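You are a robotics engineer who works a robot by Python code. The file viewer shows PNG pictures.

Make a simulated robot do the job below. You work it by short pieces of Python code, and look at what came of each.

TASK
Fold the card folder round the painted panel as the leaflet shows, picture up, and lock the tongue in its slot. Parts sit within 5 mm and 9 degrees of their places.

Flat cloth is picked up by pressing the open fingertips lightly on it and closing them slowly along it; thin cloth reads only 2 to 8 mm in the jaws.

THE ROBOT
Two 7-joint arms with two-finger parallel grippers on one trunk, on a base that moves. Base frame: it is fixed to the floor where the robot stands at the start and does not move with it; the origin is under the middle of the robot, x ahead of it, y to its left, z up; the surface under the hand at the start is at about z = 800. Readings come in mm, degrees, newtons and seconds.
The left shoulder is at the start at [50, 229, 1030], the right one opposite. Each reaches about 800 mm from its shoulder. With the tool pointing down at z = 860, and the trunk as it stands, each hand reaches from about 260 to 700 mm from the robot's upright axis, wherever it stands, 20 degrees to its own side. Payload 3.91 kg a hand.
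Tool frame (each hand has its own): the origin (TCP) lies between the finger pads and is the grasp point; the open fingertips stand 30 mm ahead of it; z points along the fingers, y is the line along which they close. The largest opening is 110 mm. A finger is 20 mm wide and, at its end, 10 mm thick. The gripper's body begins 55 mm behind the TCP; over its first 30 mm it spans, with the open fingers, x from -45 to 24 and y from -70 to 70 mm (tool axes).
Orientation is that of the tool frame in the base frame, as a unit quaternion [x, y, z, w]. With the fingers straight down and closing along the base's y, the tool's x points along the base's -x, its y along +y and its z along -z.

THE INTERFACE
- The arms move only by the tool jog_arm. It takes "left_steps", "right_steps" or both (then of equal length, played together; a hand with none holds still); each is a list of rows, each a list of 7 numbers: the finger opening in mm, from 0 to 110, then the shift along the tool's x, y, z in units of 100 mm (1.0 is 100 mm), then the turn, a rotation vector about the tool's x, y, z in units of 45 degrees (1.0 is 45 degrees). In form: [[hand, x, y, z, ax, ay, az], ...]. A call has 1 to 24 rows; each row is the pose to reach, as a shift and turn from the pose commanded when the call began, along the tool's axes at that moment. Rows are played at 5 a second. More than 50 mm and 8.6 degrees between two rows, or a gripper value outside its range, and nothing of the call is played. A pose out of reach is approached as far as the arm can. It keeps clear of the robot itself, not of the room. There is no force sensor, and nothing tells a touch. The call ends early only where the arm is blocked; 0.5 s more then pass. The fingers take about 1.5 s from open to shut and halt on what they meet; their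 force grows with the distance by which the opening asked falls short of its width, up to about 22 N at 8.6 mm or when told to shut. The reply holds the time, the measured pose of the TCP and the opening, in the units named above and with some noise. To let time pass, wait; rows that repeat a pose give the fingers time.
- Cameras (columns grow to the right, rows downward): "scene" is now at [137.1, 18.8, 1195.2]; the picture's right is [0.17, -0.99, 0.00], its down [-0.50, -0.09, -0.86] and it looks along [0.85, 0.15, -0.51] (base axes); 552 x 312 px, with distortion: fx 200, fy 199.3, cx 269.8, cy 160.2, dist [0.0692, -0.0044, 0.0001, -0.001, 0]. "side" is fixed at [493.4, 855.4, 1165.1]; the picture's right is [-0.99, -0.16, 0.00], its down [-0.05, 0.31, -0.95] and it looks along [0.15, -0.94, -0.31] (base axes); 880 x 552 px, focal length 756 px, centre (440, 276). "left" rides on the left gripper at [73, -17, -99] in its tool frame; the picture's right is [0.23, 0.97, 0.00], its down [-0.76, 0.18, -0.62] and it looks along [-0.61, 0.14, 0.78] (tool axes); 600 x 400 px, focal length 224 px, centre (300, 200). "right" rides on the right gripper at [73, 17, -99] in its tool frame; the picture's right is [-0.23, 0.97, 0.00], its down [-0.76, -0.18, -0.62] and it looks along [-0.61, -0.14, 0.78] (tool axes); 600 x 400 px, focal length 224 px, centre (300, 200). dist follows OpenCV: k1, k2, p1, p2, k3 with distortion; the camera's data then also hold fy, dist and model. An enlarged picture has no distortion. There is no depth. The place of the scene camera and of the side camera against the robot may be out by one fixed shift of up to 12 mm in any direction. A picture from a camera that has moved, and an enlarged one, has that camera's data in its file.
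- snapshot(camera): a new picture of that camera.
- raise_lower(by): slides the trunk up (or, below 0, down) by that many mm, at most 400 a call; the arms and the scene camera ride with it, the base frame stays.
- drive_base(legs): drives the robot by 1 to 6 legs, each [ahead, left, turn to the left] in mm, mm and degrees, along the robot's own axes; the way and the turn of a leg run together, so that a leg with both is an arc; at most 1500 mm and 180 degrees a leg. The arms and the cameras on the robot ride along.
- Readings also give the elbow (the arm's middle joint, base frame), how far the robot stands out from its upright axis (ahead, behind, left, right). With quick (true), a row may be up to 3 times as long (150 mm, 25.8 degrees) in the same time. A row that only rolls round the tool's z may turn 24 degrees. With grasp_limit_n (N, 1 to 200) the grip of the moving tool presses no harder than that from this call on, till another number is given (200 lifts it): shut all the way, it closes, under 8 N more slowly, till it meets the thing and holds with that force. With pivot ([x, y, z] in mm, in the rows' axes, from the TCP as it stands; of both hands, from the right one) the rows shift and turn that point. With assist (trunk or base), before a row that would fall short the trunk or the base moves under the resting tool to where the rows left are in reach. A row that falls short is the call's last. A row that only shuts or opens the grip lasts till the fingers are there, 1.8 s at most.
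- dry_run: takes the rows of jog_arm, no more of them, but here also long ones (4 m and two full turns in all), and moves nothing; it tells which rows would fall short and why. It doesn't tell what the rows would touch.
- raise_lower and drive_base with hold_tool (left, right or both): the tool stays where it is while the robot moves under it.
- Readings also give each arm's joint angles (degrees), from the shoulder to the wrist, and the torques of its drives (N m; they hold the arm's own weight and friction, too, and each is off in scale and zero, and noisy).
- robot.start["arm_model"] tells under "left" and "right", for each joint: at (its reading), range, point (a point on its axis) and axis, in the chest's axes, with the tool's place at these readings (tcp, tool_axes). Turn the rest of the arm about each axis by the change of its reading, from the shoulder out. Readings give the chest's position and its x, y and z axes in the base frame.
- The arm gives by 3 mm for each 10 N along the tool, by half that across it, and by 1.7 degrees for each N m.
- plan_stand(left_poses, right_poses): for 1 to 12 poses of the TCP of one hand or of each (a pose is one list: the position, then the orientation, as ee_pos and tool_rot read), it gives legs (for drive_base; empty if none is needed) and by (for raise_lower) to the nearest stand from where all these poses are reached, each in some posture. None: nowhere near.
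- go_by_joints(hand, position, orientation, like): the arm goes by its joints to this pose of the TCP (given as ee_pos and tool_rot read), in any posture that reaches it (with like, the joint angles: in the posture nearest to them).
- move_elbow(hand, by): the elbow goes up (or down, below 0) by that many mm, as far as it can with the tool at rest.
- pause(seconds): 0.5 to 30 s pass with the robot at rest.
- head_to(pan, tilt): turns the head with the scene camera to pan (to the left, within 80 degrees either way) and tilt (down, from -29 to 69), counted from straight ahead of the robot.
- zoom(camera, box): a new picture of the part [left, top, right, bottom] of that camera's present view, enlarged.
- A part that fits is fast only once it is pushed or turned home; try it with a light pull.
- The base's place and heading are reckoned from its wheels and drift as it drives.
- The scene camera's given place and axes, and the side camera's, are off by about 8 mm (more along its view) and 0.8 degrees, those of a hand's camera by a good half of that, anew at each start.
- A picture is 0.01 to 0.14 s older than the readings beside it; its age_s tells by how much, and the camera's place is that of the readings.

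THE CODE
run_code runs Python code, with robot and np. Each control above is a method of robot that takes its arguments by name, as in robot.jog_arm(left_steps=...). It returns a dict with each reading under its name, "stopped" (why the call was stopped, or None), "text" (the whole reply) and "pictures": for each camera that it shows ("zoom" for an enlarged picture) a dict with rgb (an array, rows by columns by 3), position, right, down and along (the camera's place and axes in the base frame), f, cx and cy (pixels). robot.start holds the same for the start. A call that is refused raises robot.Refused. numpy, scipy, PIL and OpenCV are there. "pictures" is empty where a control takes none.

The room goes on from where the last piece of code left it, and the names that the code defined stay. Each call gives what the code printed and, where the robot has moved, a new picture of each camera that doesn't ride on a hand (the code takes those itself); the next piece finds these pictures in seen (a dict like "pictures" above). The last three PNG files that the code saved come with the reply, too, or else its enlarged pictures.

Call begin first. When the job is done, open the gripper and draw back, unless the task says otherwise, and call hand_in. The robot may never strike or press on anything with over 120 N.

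Request:
begin()

```text
The code runs in /workdir/runs/start0.
clock: 0.0
left_ee_pos: [347.4, 231.1, 1118.2]
left_tool_rot: [0.0, 1.0, 0.0, 0.0]
left_gripper_width: 110.0
left_joint angles: [131.3, 51.1, -87.7, 104.1, -53.8, 115.2, -118.1]
left_joint torques: [9.12, -3.61, 4.56, -3.08, 0.01, -0.01, -0.03]
left_elbow: [205.6, 459.3, 1166.5]
right_ee_pos: [410.3, -72.1, 1060.4]
right_tool_rot: [0.0, 1.0, 0.001, 0.0]
right_gripper_width: 110.1
right_joint angles: [106.0, 22.5, -69.4, 92.6, -72.4, 115.2, -103.2]
right_joint torques: [13.32, 0.74, 5.4, -1.15, 0.08, 0.04, 0.05]
right_elbow: [330.8, -329.9, 1116.3]
trunk travel left (down, up): [-250.0, 253.0]
robot x, y, heading: [1.0, -2.9, -0.2]
stands out: [455.0, 295.0, 520.0, 398.0]
chest position: [-0.5, -0.2, 1029.4]
chest axes: [[1.0, 0.0, 0.0], [0.0, 1.0, 0.0], [0.0, 0.0, 1.0]]
head pan, tilt: [9.9, 30.8]
at 0 s; pictures: scene, side
```

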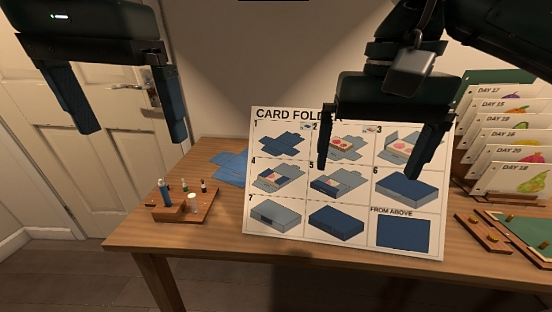

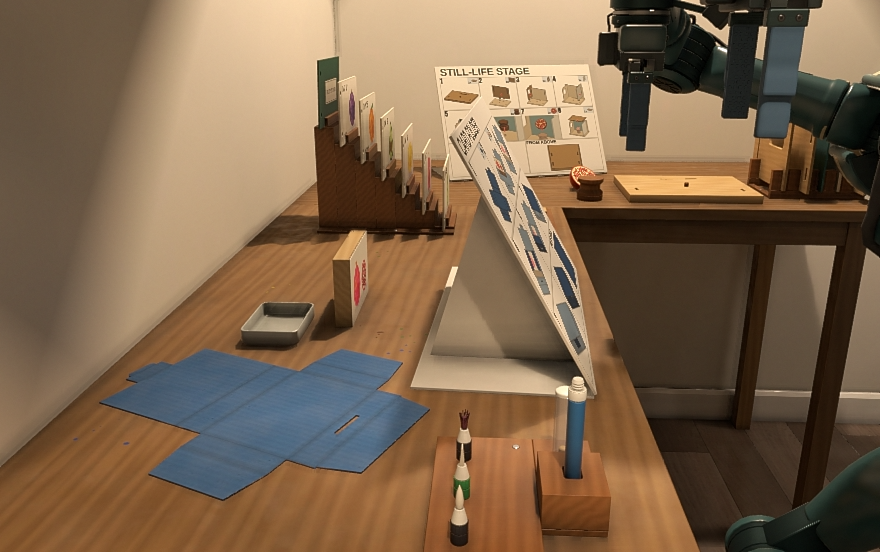

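```python
from PIL import Image
print(robot.start.keys())
print(robot.start['text'])
def save(p,n): Image.fromarray(p['rgb']).save(n)
r=robot.zoom(camera='scene',box=[235,95,455,270]); save(r['pictures']['zoom'],'z1.png')
r=robot.zoom(camera='side',box=[80,210,480,510]); save(r['pictures']['zoom'],'z2.png')
r=robot.snapshot(camera='right'); save(r['pictures']['right'],'z3.png')
print(robot.start['arm_model'])
```

```text
dict_keys(['stopped', 'text', 'clock', 'left_ee_pos', 'left_tool_rot', 'left_gripper_width', 'left_joint angles', 'left_joint torques', 'left_elbow', 'right_ee_pos', 'right_tool_rot', 'right_gripper_width', 'right_joint angles', 'right_joint torques', 'right_elbow', 'trunk travel left (down, up)', 'robot x, y, heading', 'stands out', 'chest position', 'chest axes', 'head pan, tilt', 'pictures', 'arm_model'])
clock: 0.0
left_ee_pos: [347.4, 231.1, 1118.2]
left_tool_rot: [0.0, 1.0, 0.0, 0.0]
left_gripper_width: 110.0
left_joint angles: [131.3, 51.1, -87.7, 104.1, -53.8, 115.2, -118.1]
left_joint torques: [9.12, -3.61, 4.56, -3.08, 0.01, -0.01, -0.03]
left_elbow: [205.6, 459.3, 1166.5]
right_ee_pos: [410.3, -72.1, 1060.4]
right_tool_rot: [0.0, 1.0, 0.001, 0.0]
right_gripper_width: 110.1
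right_joint angles: [106.0, 22.5, -69.4, 92.6, -72.4, 115.2, -103.2]
right_joint torques: [13.32, 0.74, 5.4, -1.15, 0.08, 0.04, 0.05]
right_elbow: [330.8, -329.9, 1116.3]
trunk travel left (down, up): [-250.0, 253.0]
robot x, y, heading: [1.0, -2.9, -0.2]
stands out: [455.0, 295.0, 520.0, 398.0]
chest position: [-0.5, -0.2, 1029.4]
chest axes: [[1.0, 0.0, 0.0], [0.0, 1.0, 0.0], [0.0, 0.0, 1.0]]
head pan, tilt: [9.9, 30.8]
{'left': {'at': [131.31, 51.06, -87.72, 104.05, -53.8, 115.16, -118.06], 'range': [[-66.0, 170.0], [-23.0, 147.0], [-147.0, 147.0], [2.0, 144.0], [-164.0, 164.0], [-115.0, 115.0], [-172.0, 172.0]], 'point': [[50.0, 164.6, 0.0], [50.0, 229.0, 0.0], [93.9, 301.3, 38.6], [207.5, 457.6, 139.5], [260.3, 393.0, 191.0], [347.2, 230.2, 277.9], [347.3, 230.2, 222.9]], 'axis': [[0.0, -1.0, 0.0], [-0.6601, 0.0, 0.7512], [-0.4721, -0.7778, -0.4148], [0.6828, -0.025, -0.7302], [-0.4263, 0.798, -0.4259], [0.8821, 0.4711, -0.0001], [-0.0003, 0.0008, 1.0]], 'slides': [False, False, False, False, False, False, False], 'tcp': [347.3, 230.1, 87.9], 'tool_axes': [[-1.0, -0.0008, -0.0003], [-0.0008, 1.0, -0.0008], [0.0003, -0.0008, -1.0]]}, 'right': {'at': [105.97, 22.5, -69.36, 92.64, -72.37, 115.16, -103.16], 'range': [[-66.0, 170.0], [-23.0, 147.0], [-147.0, 147.0], [2.0, 144.0], [-164.0, 164.0], [-115.0, 115.0], [-172.0, 172.0]], 'point': [[50.0, -164.6, 0.0], [50.0, -229.0, 0.0], [132.6, -264.6, 23.6], [330.3, -330.3, 87.5], [368.1, -252.6, 133.8], [410.1, -72.8, 220.6], [410.1, -72.8, 165.6]], 'axis': [[0.0, -1.0, 0.0], [0.2751, 0.0, -0.9614], [0.8883, -0.3826, 0.2542], [-0.3871, -0.3257, 0.8626], [0.2061, 0.8813, 0.4252], [-0.9737, 0.2277, 0.0], [0.0, 0.0, -1.0]], 'slides': [False, False, False, False, False, False, False], 'tcp': [410.1, -72.8, 30.6], 'tool_axes': [[-1.0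, 0.0, 0.0], [0.0, 1.0, 0.0], [0.0, 0.0, -1.0]]}}
at 0 s; pictures: z1.png, z2.png, z3.png
```

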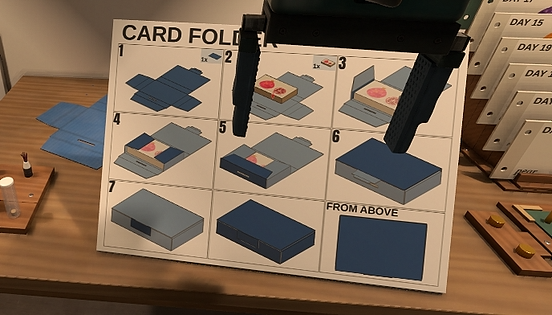

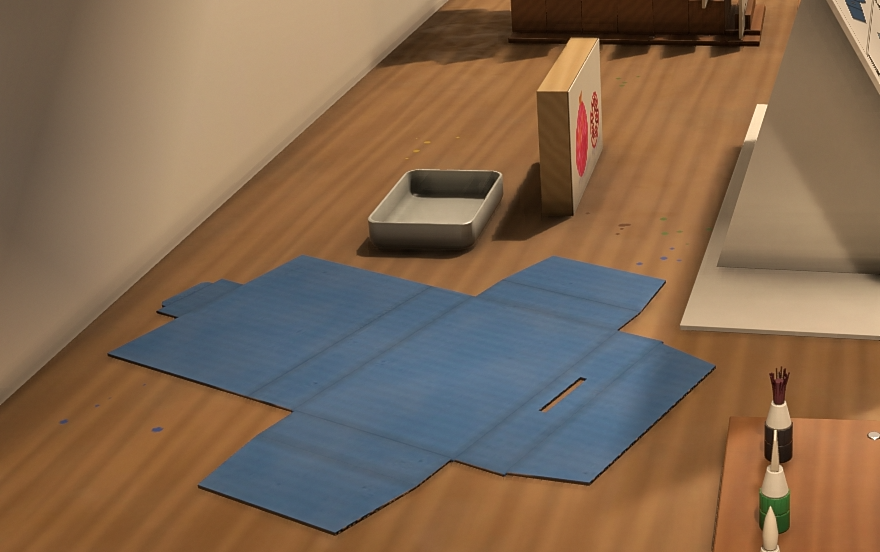

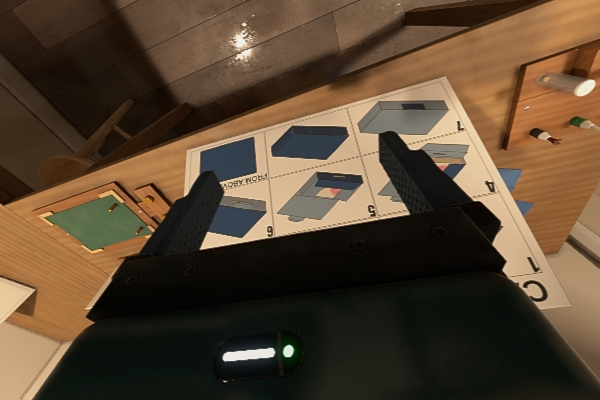

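```python
import numpy as np, cv2
from scipy.spatial.transform import Rotation as R, Slerp
np.set_printoptions(precision=2,suppress=True,linewidth=160)
S={'r':robot.start}
CMD={h:[np.array(robot.start[h+'_ee_pos'],float),R.from_quat(robot.start[h+'_tool_rot']),110.] for h in('left','right')}
def upd(r):
    S['r']=r
    if r.get('stopped'): print('STOPPED',r['stopped'])
    return r
def meas(h): 
    r=S['r']; return np.array(r[h+'_ee_pos'],float),R.from_quat(r[h+'_tool_rot'])
def sync(h):
    p,q=meas(h); CMD[h][0]=p; CMD[h][1]=q
def mkrows(h,poses):
    p0,q0,_=CMD[h]
    return [[float(g)]+list(map(float,q0.inv().apply(np.array(p)-p0)/100))+list(map(float,(q0.inv()*q).as_rotvec(degrees=True)/45)) for p,q,g in poses]
def interp(a,b,step=40,ang=7.5,n=None):
    p0,q0,g0=a;p1,q1,g1=b
    if n is None: n=max(1,int(np.ceil(max(np.linalg.norm(np.array(p1)-p0)/step,np.degrees((q0.inv()*q1).magnitude())/ang))))
    rv=(q0.inv()*q1).as_rotvec()
    return [(np.array(p0)+(np.array(p1)-p0)*i/n,q0*R.from_rotvec(rv*i/n),g1) for i in range(1,n+1)]
def play(L=None,Rr=None,verbose=True,**kw):
    n=max(len(L or []),len(Rr or []))
    if L: L=L+[L[-1]]*(n-len(L))
    if Rr: Rr=Rr+[Rr[-1]]*(n-len(Rr))
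    for i in range(0,n,24):
        a={}
        if L: a['left_steps']=mkrows('left',L[i:i+24])
        if Rr: a['right_steps']=mkrows('right',Rr[i:i+24])
        r=upd(robot.jog_arm(**a,**kw))
        bad=False
        for h,P in(('left',L),('right',Rr)):
            if P:
                e=P[i:i+24][-1]; CMD[h]=[np.array(e[0],float),e[1],e[2]]
                p,q=meas(h); d=p-e[0]; da=np.degrees((q.inv()*e[1]).magnitude())
                if verbose: print(h,'at',p,'err',d,'%.1f deg'%da,'w',r[h+'_gripper_width'])
                if r.get('stopped') or np.linalg.norm(d)>12 or da>6: bad=True
        if bad:
            print(r['text']); raise RuntimeError('move fell short')
    return r
def move(h,p=None,q=None,g=None,step=40,ang=7.5,**kw):
    c=CMD[h]; t=(c[0] if p is None else np.array(p,float),c[1] if q is None else q,c[2] if g is None else g)
    P=interp(c,t,step,ang)
    return play(P,None,**kw) if h=='left' else play(None,P,**kw)
def snap(c,n=None):
    p=robot.snapshot(camera=c)['pictures'][c]
    if n: save(p,n)
    return p
def zoom(c,box,n=None):
    p=robot.zoom(camera=c,box=[int(b) for b in box])['pictures']['zoom']
    if n: save(p,n)
    return p
def ray(p,u,v):
    x=(u-p['cx'])/p['f']; y=(v-p['cy'])/p.get('fy',p['f'])
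    if p.get('dist') is not None and np.any(np.array(p['dist'])):
        K=np.array([[p['f'],0,p['cx']],[0,p.get('fy',p['f']),p['cy']],[0,0,1]])
        x,y=cv2.undistortPoints(np.array([[[u,v]]],float),K,np.array(p['dist'],float))[0,0]
    d=np.array(p['along'])+x*np.array(p['right'])+y*np.array(p['down'])
    return np.array(p['position'],float),d/np.linalg.norm(d)
def onz(p,u,v,z):
    o,d=ray(p,u,v); return o+d*(z-o[2])/d[2]
def proj(p,X):
    d=np.array(X,float)-p['position']; z=d@np.array(p['along'])
    return np.array([p['cx']+p['f']*(d@np.array(p['right']))/z,p['cy']+p.get('fy',p['f'])*(d@np.array(p['down']))/z])
def tri(obs):
    A=np.zeros((3,3));b=np.zeros(3)
    for p,u,v in obs:
        o,d=ray(p,u,v);M=np.eye(3)-np.outer(d,d);A+=M;b+=M@o
    X=np.linalg.solve(A,b)
    return X,[round(float(np.linalg.norm(np.cross(X-ray(p,u,v)[0],ray(p,u,v)[1]))),1) for p,u,v in obs]
DOWN=R.from_quat([0,1,0,0])
move('right',[380,-260,1200],DOWN)
print({k:v for k,v in robot.start['pictures']['scene'].items() if k!='rgb'})
zoom('scene',[240,100,450,265],'z1.png')
sd=robot.start['pictures']['side']
for n,uv in dict(a=(100,403),b=(207,349),c=(150,474),d=(222,499),e=(361,472),f=(430,409),g=(402,362),h=(340,349),pan=(337,326),pan2=(353,326),lf=(412,388),lf2=(595,396)).items(): print(n,onz(sd,*uv,800))
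```

```text
right at [ 381.1 -259.8 1199.9] err [ 1.1  0.2 -0.1] 0.1 deg w 110.1
{'position': array([ 137.1,   18.8, 1195.2]), 'right': array([ 0.17, -0.99,  0.  ]), 'down': array([-0.5 , -0.09, -0.86]), 'along': array([ 0.85,  0.15, -0.51]), 'f': 200.0, 'cx': 269.8, 'cy': 160.2, 'fy': 199.3, 'dist': array([ 0.07, -0.  ,  0.  , -0.  ,  0.  ]), 'model': 'radial', 'age_s': 0.042}
a [952.51 221.68 800.  ]
b [906.36  73.54 800.  ]
c [833.26 334.82 800.  ]
d [755.91 359.27 800.  ]
e [653.9  302.19 800.  ]
f [614.78 179.31 800.  ]
g [666.68  72.17 800.  ]
h [748.24  47.55 800.  ]
pan [773.41 -23.77 800.  ]
pan2 [752.91 -27.14 800.  ]
lf [642.1  135.87 800.  ]
lf2 [448.83 123.02 800.  ]
at 2 s; pictures: scene, side, z1.png
```

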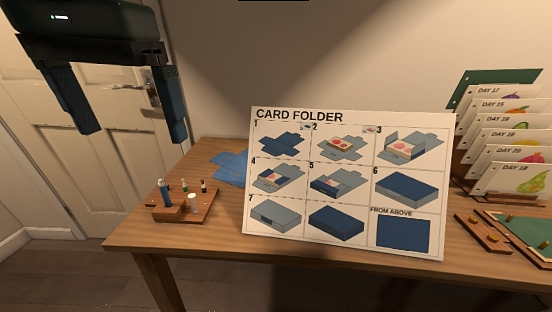

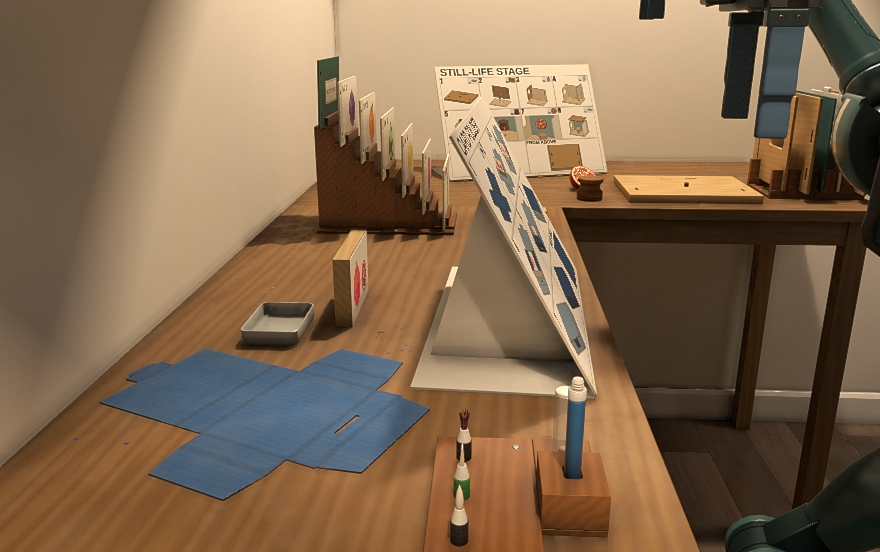

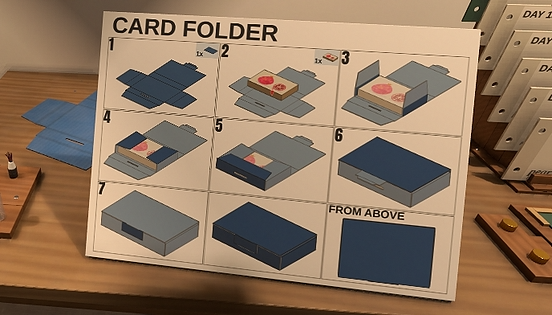

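```python
ims=[]
for b in ([248,116,318,160],[308,120,378,164],[372,122,452,170],[245,153,315,197],[305,158,378,202],[370,164,450,212],[240,190,312,240],[300,198,372,248],[368,204,448,256]):
    p=zoom('scene',b); ims.append(cv2.resize(p['rgb'],(552,350),interpolation=cv2.INTER_CUBIC))
Image.fromarray(np.vstack([np.hstack(ims[i*3:i*3+3]) for i in range(3)])).save('z1.png')
```

```text
at 2 s; pictures: z1.png
```

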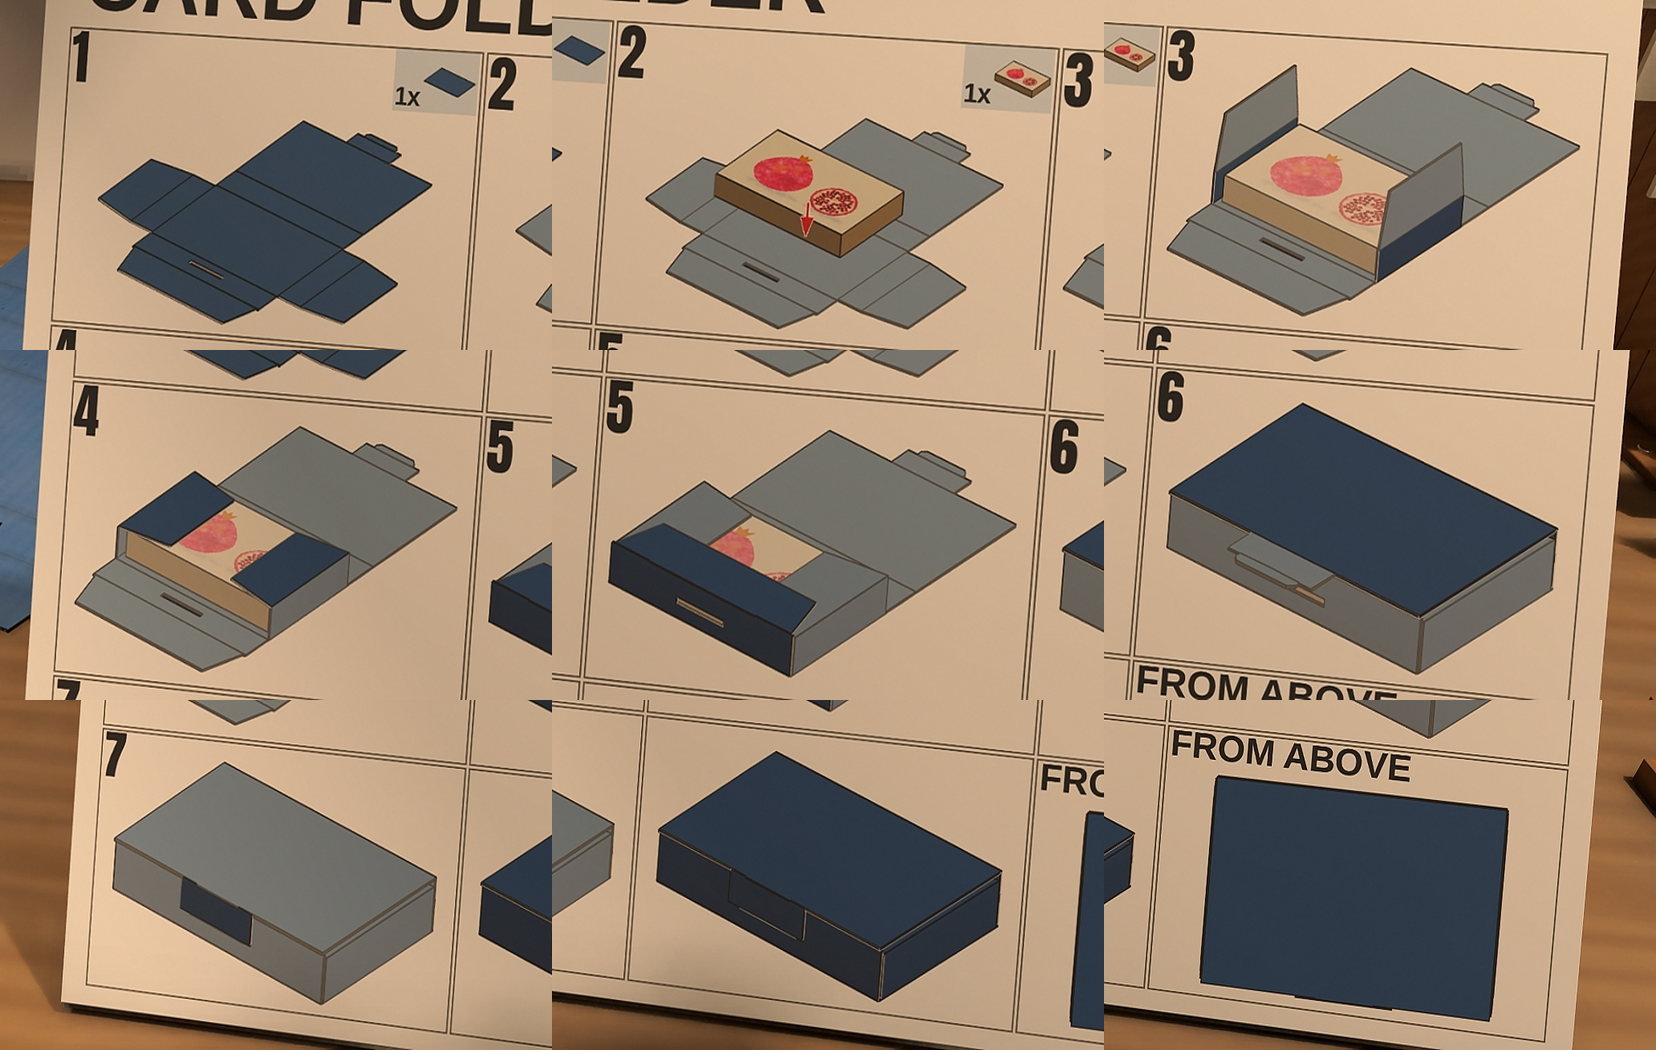

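```python
ims=[]
for b in ([372,178,412,204],[245,200,285,226],[304,210,344,236],[405,126,450,152]):
    p=zoom('scene',b); ims.append(cv2.resize(p['rgb'],(828,520),interpolation=cv2.INTER_CUBIC))
Image.fromarray(np.vstack([np.hstack(ims[i*2:i*2+2]) for i in range(2)])).save('z1.png')
zoom('side',[90,335,240,425],'z2.png')
zoom('side',[280,380,440,480],'z3.png')
```

```text
at 2 s; pictures: z1.png, z2.png, z3.png
```

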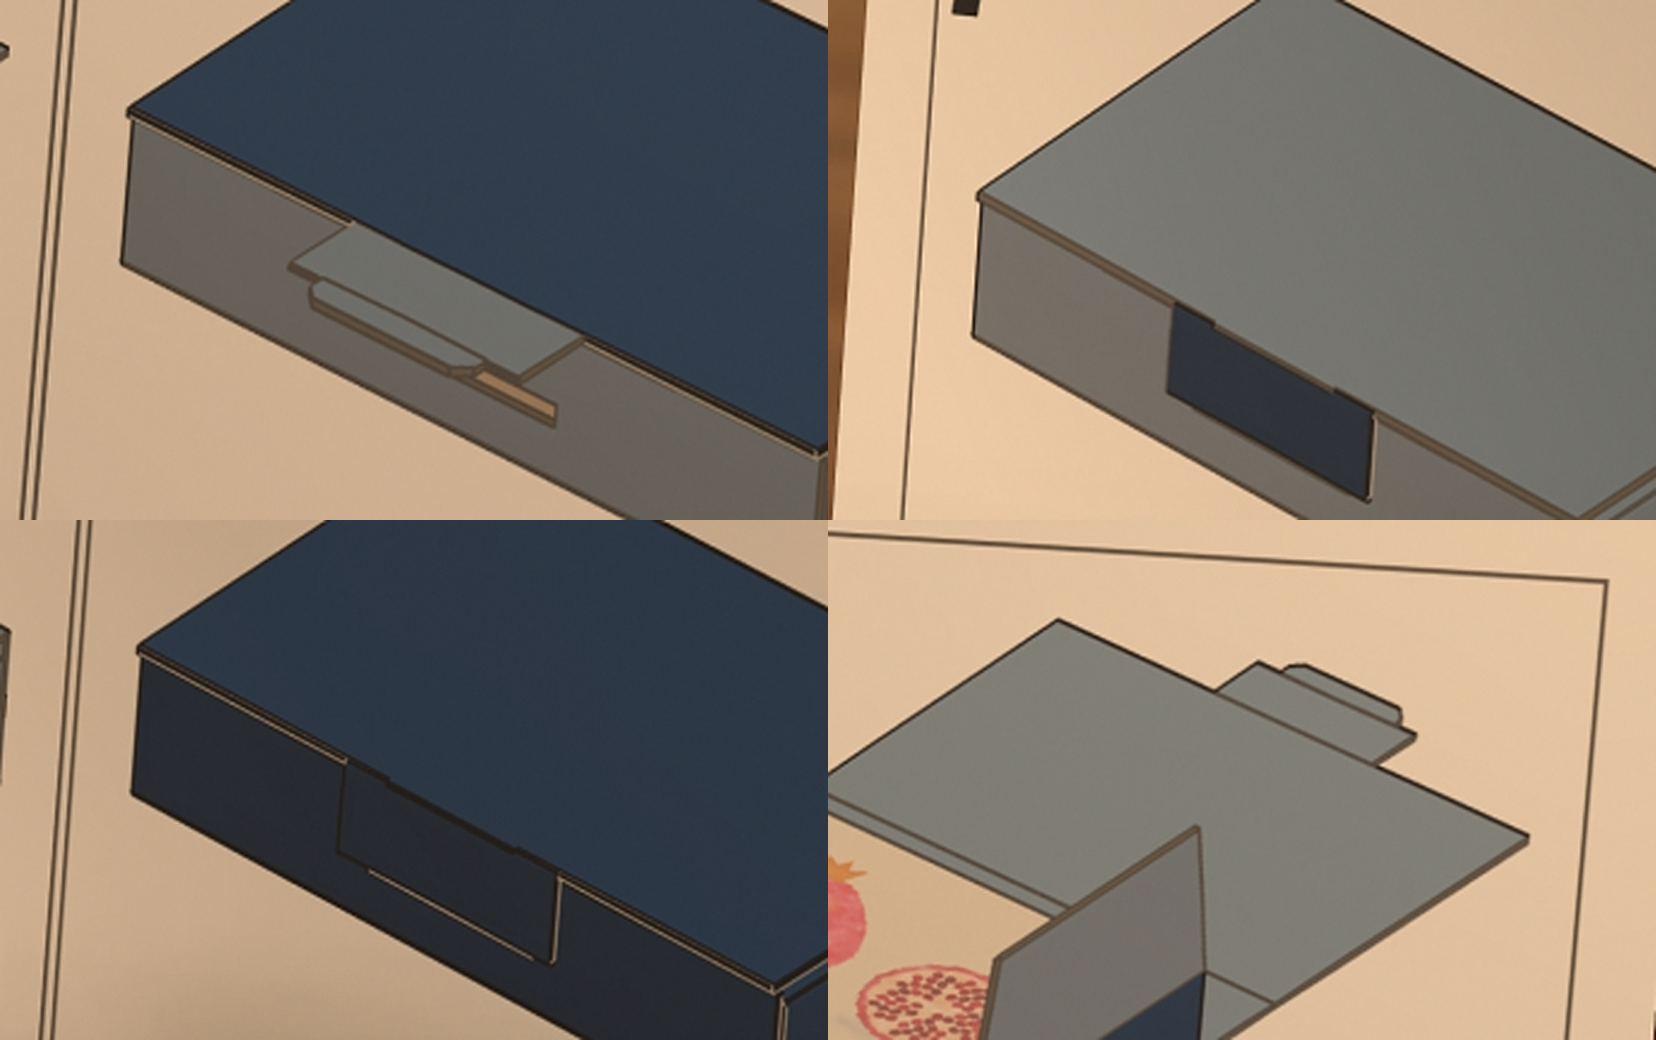

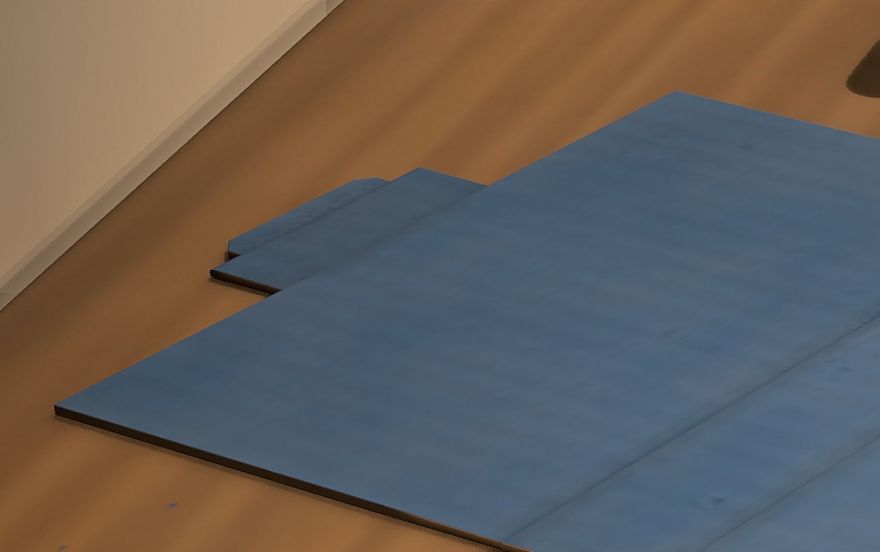

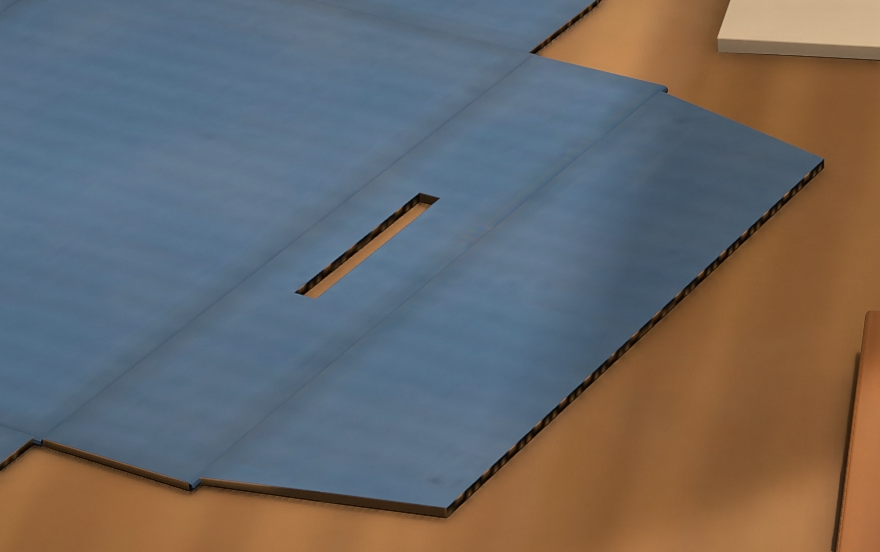

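```python
r=upd(robot.raise_lower(by=240)); print(r['text']); sync('left'); sync('right')
ims=[]
for pan,tilt in((10,40),(50,50),(-40,45),(10,68)):
    r=upd(robot.head_to(pan=pan,tilt=tilt)); p=snap('scene'); ims.append(cv2.resize(p['rgb'],None,fx=1.5,fy=1.5,interpolation=cv2.INTER_CUBIC)); S[(pan,tilt)]=p
Image.fromarray(np.vstack([np.hstack(ims[i*2:i*2+2]) for i in range(2)])).save('z1.png')
```

```text
clock: 5.8
left_ee_pos: [347.6, 230.5, 1358.1]
left_tool_rot: [-0.001, 1.0, 0.0, 0.0]
left_gripper_width: 110.0
left_joint angles: [131.3, 50.9, -87.5, 103.7, -53.8, 115.4, -118.1]
left_joint torques: [9.59, -3.97, 4.75, -3.22, 0.11, 0.1, -0.05]
left_elbow: [209.9, 455.6, 1408.5]
right_ee_pos: [380.8, -260.9, 1439.7]
right_tool_rot: [0.0, 1.0, 0.001, 0.0]
right_gripper_width: 110.1
right_joint angles: [154.7, 40.0, -117.5, 80.6, -45.7, 115.3, -141.3]
right_joint torques: [9.1, -4.41, 3.8, -3.78, 0.08, 0.14, -0.08]
right_elbow: [165.3, -415.8, 1488.9]
trunk travel left (down, up): [-490.0, 13.0]
robot x, y, heading: [1.0, -2.9, -0.2]
stands out: [429.0, 295.0, 520.0, 487.0]
chest position: [-0.2, 0.5, 1267.0]
chest axes: [[1.0, 0.0, -0.0002], [0.0, 1.0, 0.0], [0.0002, 0.0, 1.0]]
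head pan, tilt: [9.9, 30.8]
at 12 s; pictures: scene, side, z1.png
```

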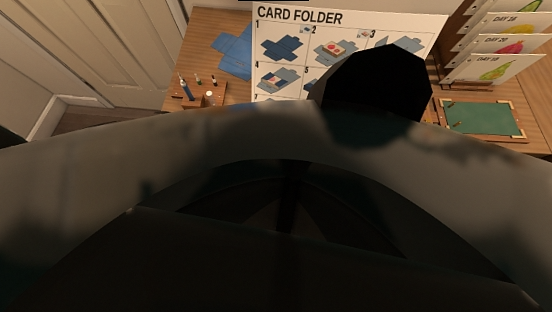

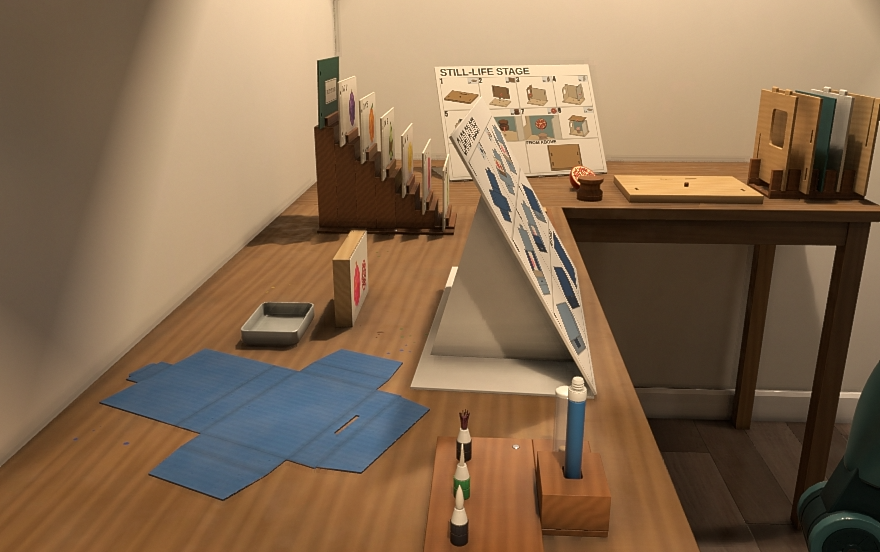

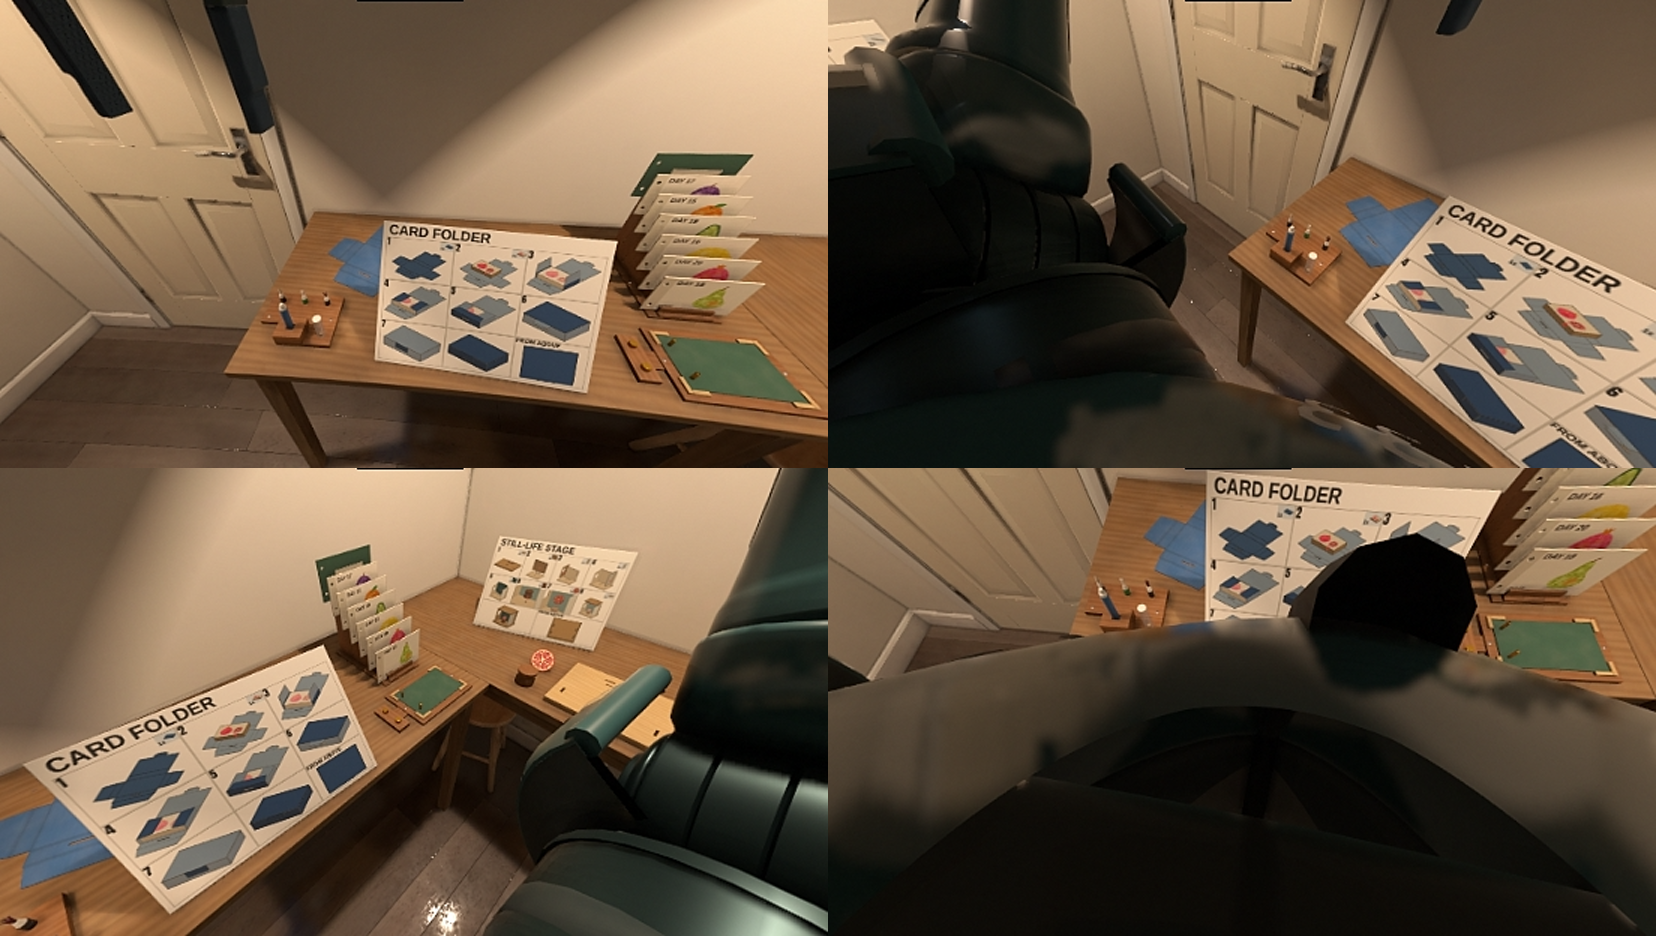

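```python
p=S[(10,40)]
for n,(u,v,z) in dict(tFL=(226,373,800),tBL=(314,212,800),tF2=(700,418,800),tB2=(620,228,800),corner=(97,325,0),wallL=(0,420,0),door=(170,328,0),lfL=(375,360,800),lfR=(588,392,800),bh1=(274,345,810),bh2=(333,349,810),bh3=(345,297,810),bh4=(262,323,810)).items(): print(n,onz(p,u/1.5,v/1.5,z))
print('leaf TL',tri([(p,385/1.5,221/1.5),(sd,450,137)]),'TR',tri([(p,617/1.5,241/1.5),(sd,480,97)]))
print('tube',tri([(p,282/1.5,303/1.5),(sd,578,378)]))
print('brush',tri([(p,326/1.5,293/1.5),(sd,464,411)]))
r=upd(robot.head_to(pan=22,tilt=45))
print(robot.plan_stand(left_poses=[[700,300,840,0,1,0,0],[900,200,840,0,1,0,0]],right_poses=[[700,100,840,0,1,0,0],[760,-80,870,0,1,0,0]])['text'])
```

```text
tFL [371.1  430.45 800.  ]
tBL [947.83 491.17 800.  ]
tF2 [ 454.17 -462.45  800.  ]
tB2 [1033.39 -531.22  800.  ]
corner [ 825.9 1772.3    0. ]
wallL [ 394.7  1713.23    0.  ]
door [ 861.57 1401.28    0.  ]
lfL [445.3  138.48 800.  ]
lfR [ 460.3  -285.21  800.  ]
bh1 [437.97 361.95 810.  ]
bh2 [449.21 232.49 810.  ]
bh3 [589.99 254.03 810.  ]
bh4 [485.4  417.56 810.  ]
leaf TL (array([ 598.52,  140.32, 1065.15]), [4.6, 4.6]) TR (array([ 615.83, -281.82, 1065.3 ]), [7.7, 7.7])
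tube (array([473.8 , 332.78, 917.65]), [1.3, 1.3])
brush (array([563.75, 284.9 , 855.44]), [3.4, 3.4])
legs: [[225.0, 75.0, 0.0], [0.0, 0.0, -15.0]]
by: -200.0
at 13 s; pictures: scene, side
```

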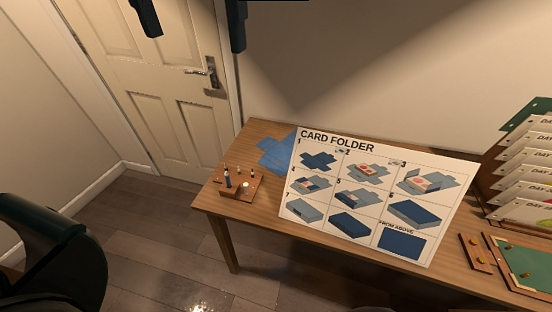

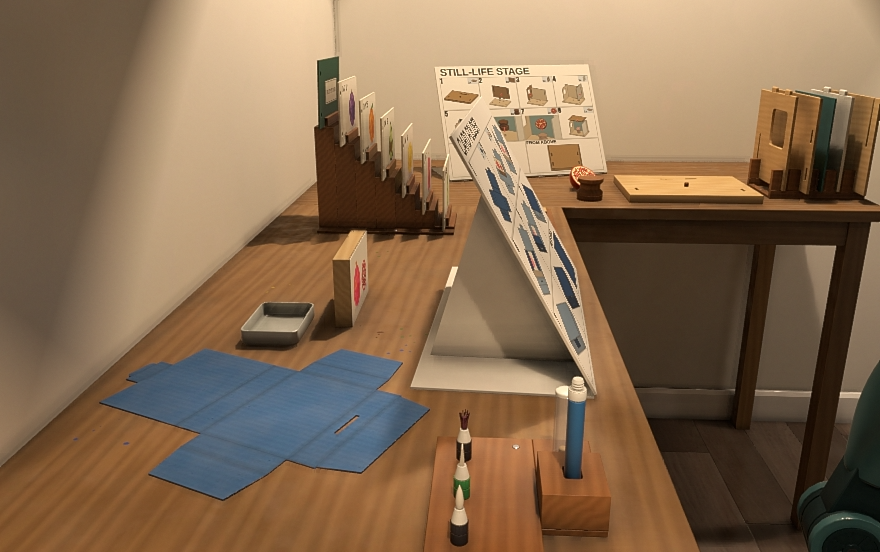

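```python
def Rz(a): return R.from_euler('z',a,degrees=True)
def Ry(a): return R.from_euler('y',a,degrees=True)
def Rx(a): return R.from_euler('x',a,degrees=True)
print([onz(sd,*uv,800) for uv in((0,467),(150,333),(315,183),(700,552),(565,212))])
move('left',[330,450,1300],DOWN)
q=Rz(90)*DOWN
print(robot.dry_run(left_steps=mkrows('left',[(CMD['left'][0],q,110)]))['text'])
q=Rz(-110)*DOWN
print(robot.dry_run(left_steps=mkrows('left',[(CMD['left'][0],q,110)]))['text'])
```

```text
[array([969.16, 345.99, 800.  ]), array([1000.55,   37.74,  800.  ]), array([1108.29, -948.  ,  800.  ]), array([380.15, 364.52, 800.  ]), array([ 485.73, -727.12,  800.  ])]
left at [ 331.5  427.8 1300.6] err [  1.5 -22.2   0.6] 0.1 deg w 110.0
clock: 14.9
left_ee_pos: [331.5, 427.8, 1300.6]
left_tool_rot: [0.0, 1.0, -0.001, 0.0]
left_gripper_width: 110.0
left_joint angles: [168.6, 76.0, -137.2, 103.3, -67.3, 115.5, -154.8]
left_joint torques: [5.6, -10.81, 5.46, -1.99, -0.09, 0.03, -0.03]
left_elbow: [83.2, 523.3, 1358.2]
left hand out of reach, approached as far as the arm can: row 6 (row 6: joint 1, 6 at its end (1 is at the shoulder); short by 19.0 mm and 0.0 degrees)
right_ee_pos: [380.3, -259.7, 1439.9]
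right_tool_rot: [0.0, 1.0, 0.001, 0.0]
right_gripper_width: 110.1
right_joint angles: [154.6, 40.3, -117.6, 81.2, -45.8, 114.9, -141.1]
right_joint torques: [8.3, -4.11, 4.2, -3.39, 0.01, 0.09, -0.04]
right_elbow: [162.9, -419.2, 1489.7]
left joints allow a turn about the tool's z of: [10.0, -320.0]
trunk travel left (down, up): [-490.0, 13.0]
robot x, y, heading: [1.0, -2.9, -0.2]
stands out: [429.0, 295.0, 590.0, 489.0]
chest position: [0.4, -0.3, 1270.7]
chest axes: [[1.0, 0.0, -0.0002], [0.0, 1.0, 0.0004], [0.0002, -0.0004, 1.0]]
head pan, tilt: [21.9, 45.1]
Traceback (most recent call last):
  File "code7", line 6, in <module>
    move('left',[330,450,1300],DOWN)
    ~~~~^^^^^^^^^^^^^^^^^^^^^^^^^^^^
  File "code2", line 45, in move
    return play(P,None,**kw) if h=='left' else play(None,P,**kw)
           ~~~~^^^^^^^^^^^^^
  File "code2", line 40, in play
    print(r['text']); raise RuntimeError('move fell short')
                      ^^^^^^^^^^^^^^^^^^^^^^^^^^^^^^^^^^^^^
RuntimeError: move fell short
at 15 s; pictures: scene, side
```

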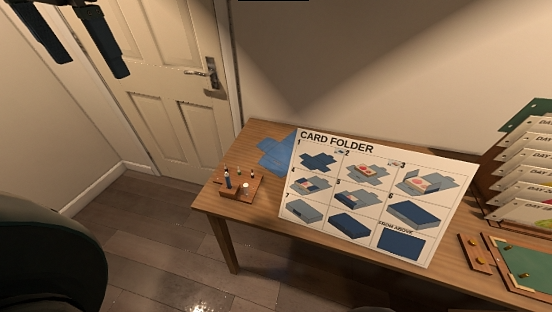

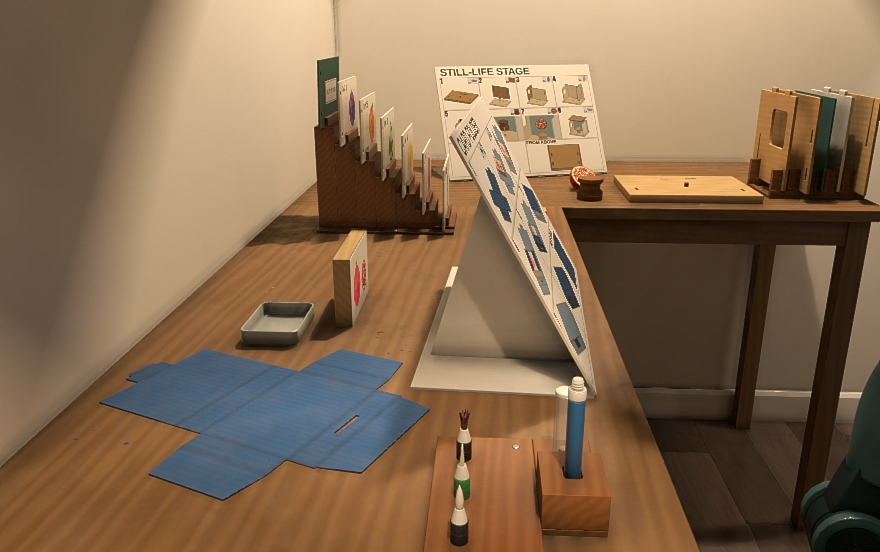

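```python
sync('left')
move('left',[400,420,1180],DOWN)
move('left',None,Rz(110)*DOWN,ang=20)
move('left',None,Rz(220)*DOWN,ang=20)
pL=snap('left','z1.png'); print(S['r']['text'])
```

```text
left at [ 400.2  422.4 1185.8] err [0.2 2.4 5.8] 0.1 deg w 110.0
left at [ 400.5  422.3 1183.8] err [0.5 2.3 3.8] 0.4 deg w 110.0
left at [ 401.9  421.9 1183.2] err [1.9 1.9 3.2] 0.3 deg w 110.0
clock: 19.5
left_ee_pos: [401.9, 421.9, 1183.2]
left_tool_rot: [0.939, 0.344, 0.001, 0.001]
left_gripper_width: 110.0
left_joint angles: [136.3, 75.7, -125.2, 102.2, -77.7, 97.6, 64.1]
left_joint torques: [8.01, -7.18, 6.3, -1.32, -0.06, -0.03, -0.04]
left_elbow: [120.4, 526.8, 1330.2]
right_ee_pos: [380.0, -259.2, 1440.2]
right_tool_rot: [0.0, 1.0, 0.001, 0.0]
right_gripper_width: 110.1
right_joint angles: [154.7, 40.2, -117.5, 80.9, -45.8, 115.1, -141.2]
right_joint torques: [7.89, -3.45, 3.37, -3.67, 0.05, -0.04, -0.04]
right_elbow: [165.6, -415.7, 1491.3]
left joints allow a turn about the tool's z of: [230.0, -110.0]
trunk travel left (down, up): [-490.0, 13.0]
robot x, y, heading: [1.0, -2.9, -0.2]
stands out: [469.0, 295.0, 589.0, 488.0]
chest position: [0.2, 0.4, 1270.4]
chest axes: [[1.0, 0.0, 0.0], [0.0, 1.0, 0.0001], [0.0, -0.0001, 1.0]]
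head pan, tilt: [21.9, 45.1]
at 19 s; pictures: scene, side, z1.png
```

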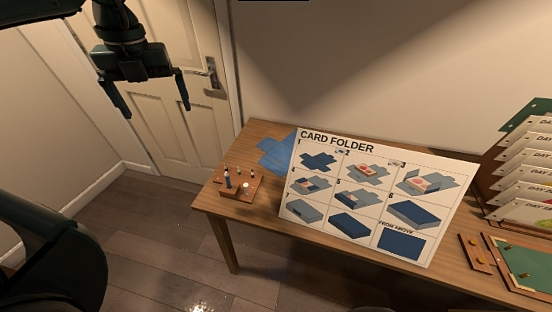

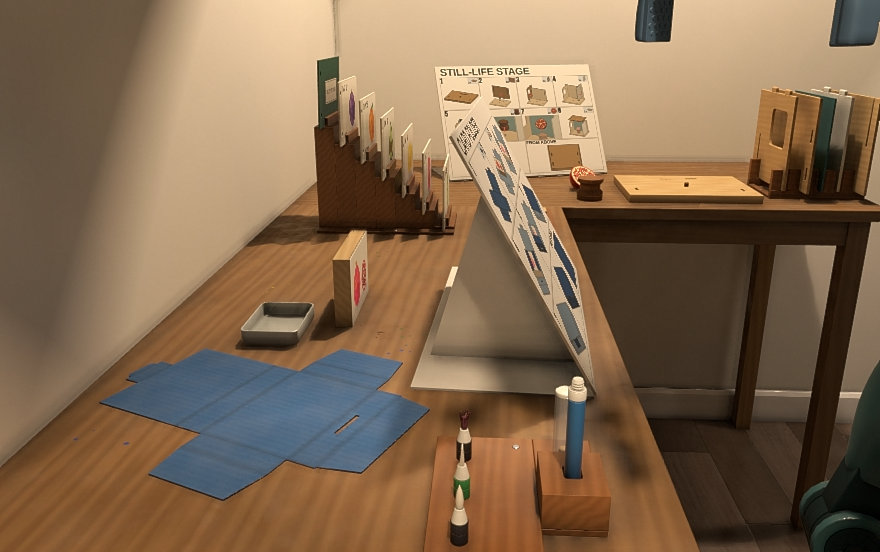

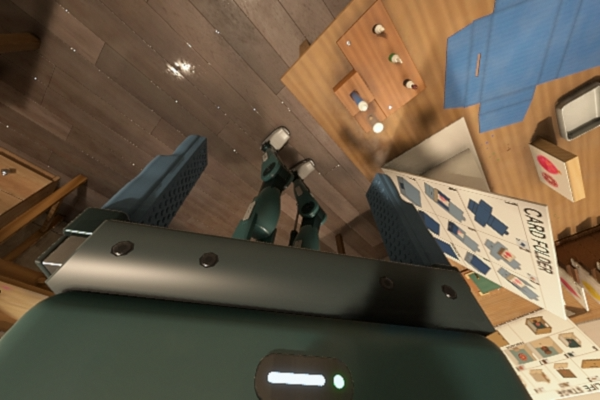

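```python
zA=zoom('left',[200,110,380,250],'z1.png')
zB=zoom('left',[420,0,600,210],'z2.png')
zC=zoom('side',[225,220,400,350],'z3.png')
for z in (zA,zB,zC): print(z['rgb'].shape,z['f'],z['cx'],z['cy'],list(z['along']),list(z['position']))
print(robot.dry_run(left_steps=mkrows('left',[(np.array([600,300,1000]),Rz(220)*DOWN,110)])))
```

```text
(400, 600, 3) 638.7 328.6 257.1 [np.float64(-0.3713), np.float64(-0.4993), np.float64(-0.7828)] [np.float64(445.6), np.float64(482.3), np.float64(1280.5)]
(400, 600, 3) 425.8 28.6 381.0 [np.float64(-0.3713), np.float64(-0.4993), np.float64(-0.7828)] [np.float64(445.6), np.float64(482.3), np.float64(1280.5)]
(552, 880, 3) 3208.4 981.4 237.8 [np.float64(0.1542), np.float64(-0.9384), np.float64(-0.3092)] [np.float64(493.4), np.float64(855.4), np.float64(1165.1)]
{'stopped': None, 'text': 'every row is in reach', 'every row is in reach': '', 'pictures': {}}
at 19 s; pictures: scene, side, z1.png, z2.png, z3.png
```

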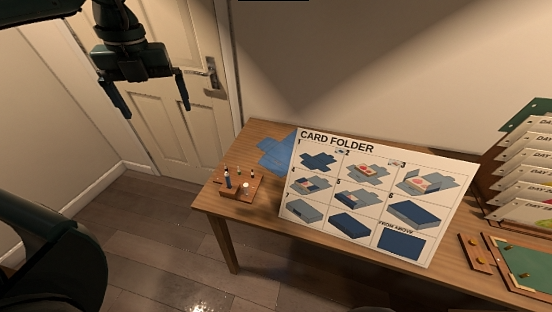

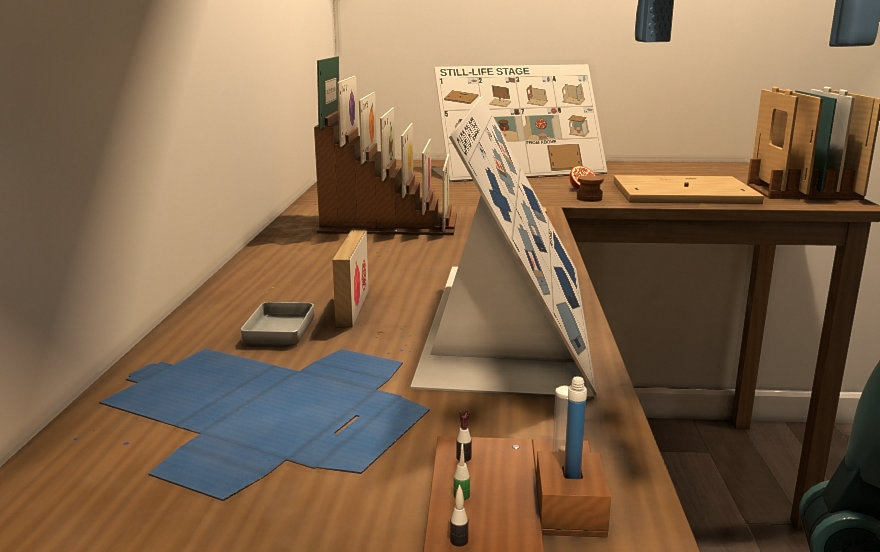

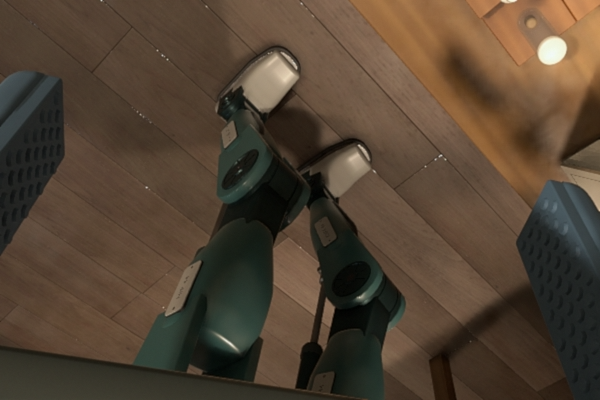

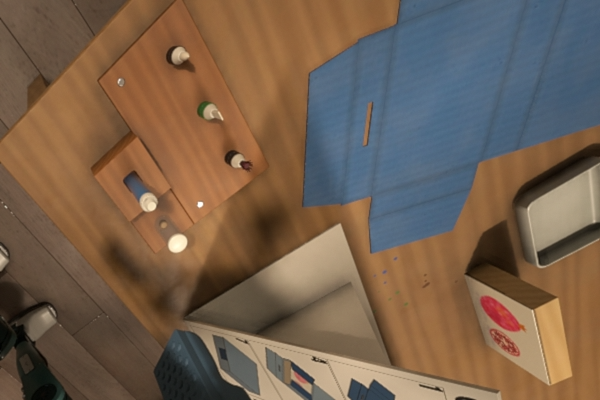

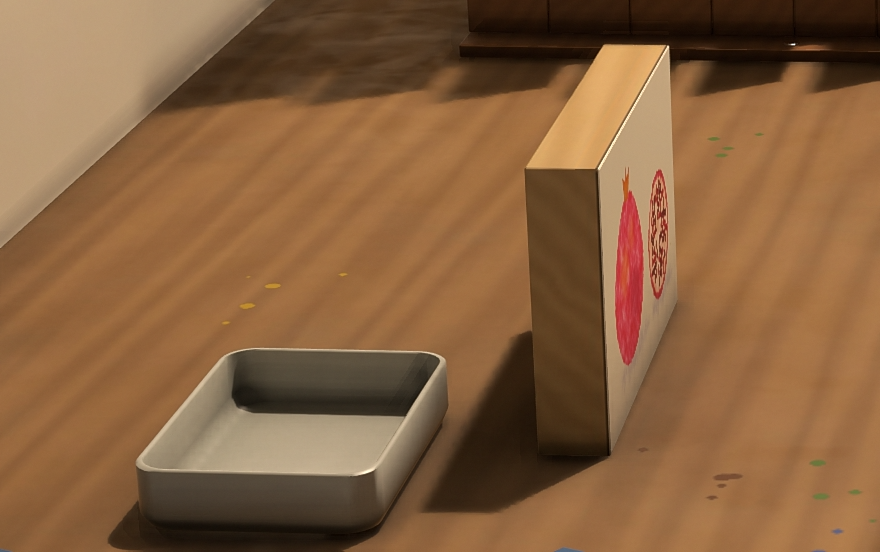

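```python
b1=onz(zC,538,455,800);b2=onz(zC,610,455,800);b3=onz(zC,678,301,800)
print(b1,b2,b3,np.linalg.norm(b1-b2),np.linalg.norm(b3-b2))
def hgt(p,uv,b):
    o,d=ray(p,*uv); t=((b-o)[:2]@d[:2])/(d[:2]@d[:2]); return o+d*t
print(hgt(zC,(526,169),b1),hgt(zC,(598,169),b2),hgt(zC,(669,45),b3))
for n,a,b in(('near bottom front',(610,455),(465,276)),('near top front',(598,169),(534,309)),('near top back',(526,169),(557,297)),('far top front',(669,45),(549,385)),('far bottom front',(678,301),(487,345))):
    print(n,tri([(zC,*a),(zB,*b)]))
for n,a,b in(('e',(361,472),(309,72)),('f',(430,409),(303,206)),('g',(402,362),(371,253)),('h',(340,349),(455,230))):
    print(n,tri([(sd,*a),(zB,*b)]),onz(zB,*b,802))
print(onz(zA,290,55,20),onz(zA,365,145,20),onz(zA,222,112,20))
print(tri([(zA,308,195),(sd,800,495)]))
```

```text
[774.06 -19.61 800.  ] [752.42 -23.16 800.  ] [ 767.87 -165.59  800.  ] 21.932598878320142 143.25955975354145
[773.74 -19.71 890.96] [752.7  -23.08 890.98] [ 768.22 -165.49  891.63]
near bottom front (array([742.38,  -9.42, 802.8 ]), [6.6, 6.6])
near top front (array([740.58,  -1.22, 894.6 ]), [6.5, 6.5])
near top back (array([761.2 ,  -0.11, 893.42]), [7.2, 7.2])
far top front (array([ 753.8 , -135.12,  896.23]), [7.1, 7.1])
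far bottom front (array([ 755.56, -141.33,  805.79]), [6.5, 6.5])
e (array([644.46, 312.74, 804.63]), [6.8, 6.8]) [638.2  312.49 802.  ]
f (array([606.19, 195.07, 806.68]), [6.0, 6.0]) [601.36 193.34 802.  ]
g (array([655.21,  94.4 , 807.88]), [7.0, 7.0]) [650.12  91.48 802.  ]
h (array([736.89,  64.57, 804.8 ]), [6.6, 6.6]) [730.87  64.39 802.  ]
[ 96.25 141.73  20.  ] [ 101.63 -115.89   20.  ] [-98.1  131.77  20.  ]
(array([254.23, 232.5 , 776.54]), [17.5, 17.5])
at 19 s; pictures: none, as the robot has not moved
```

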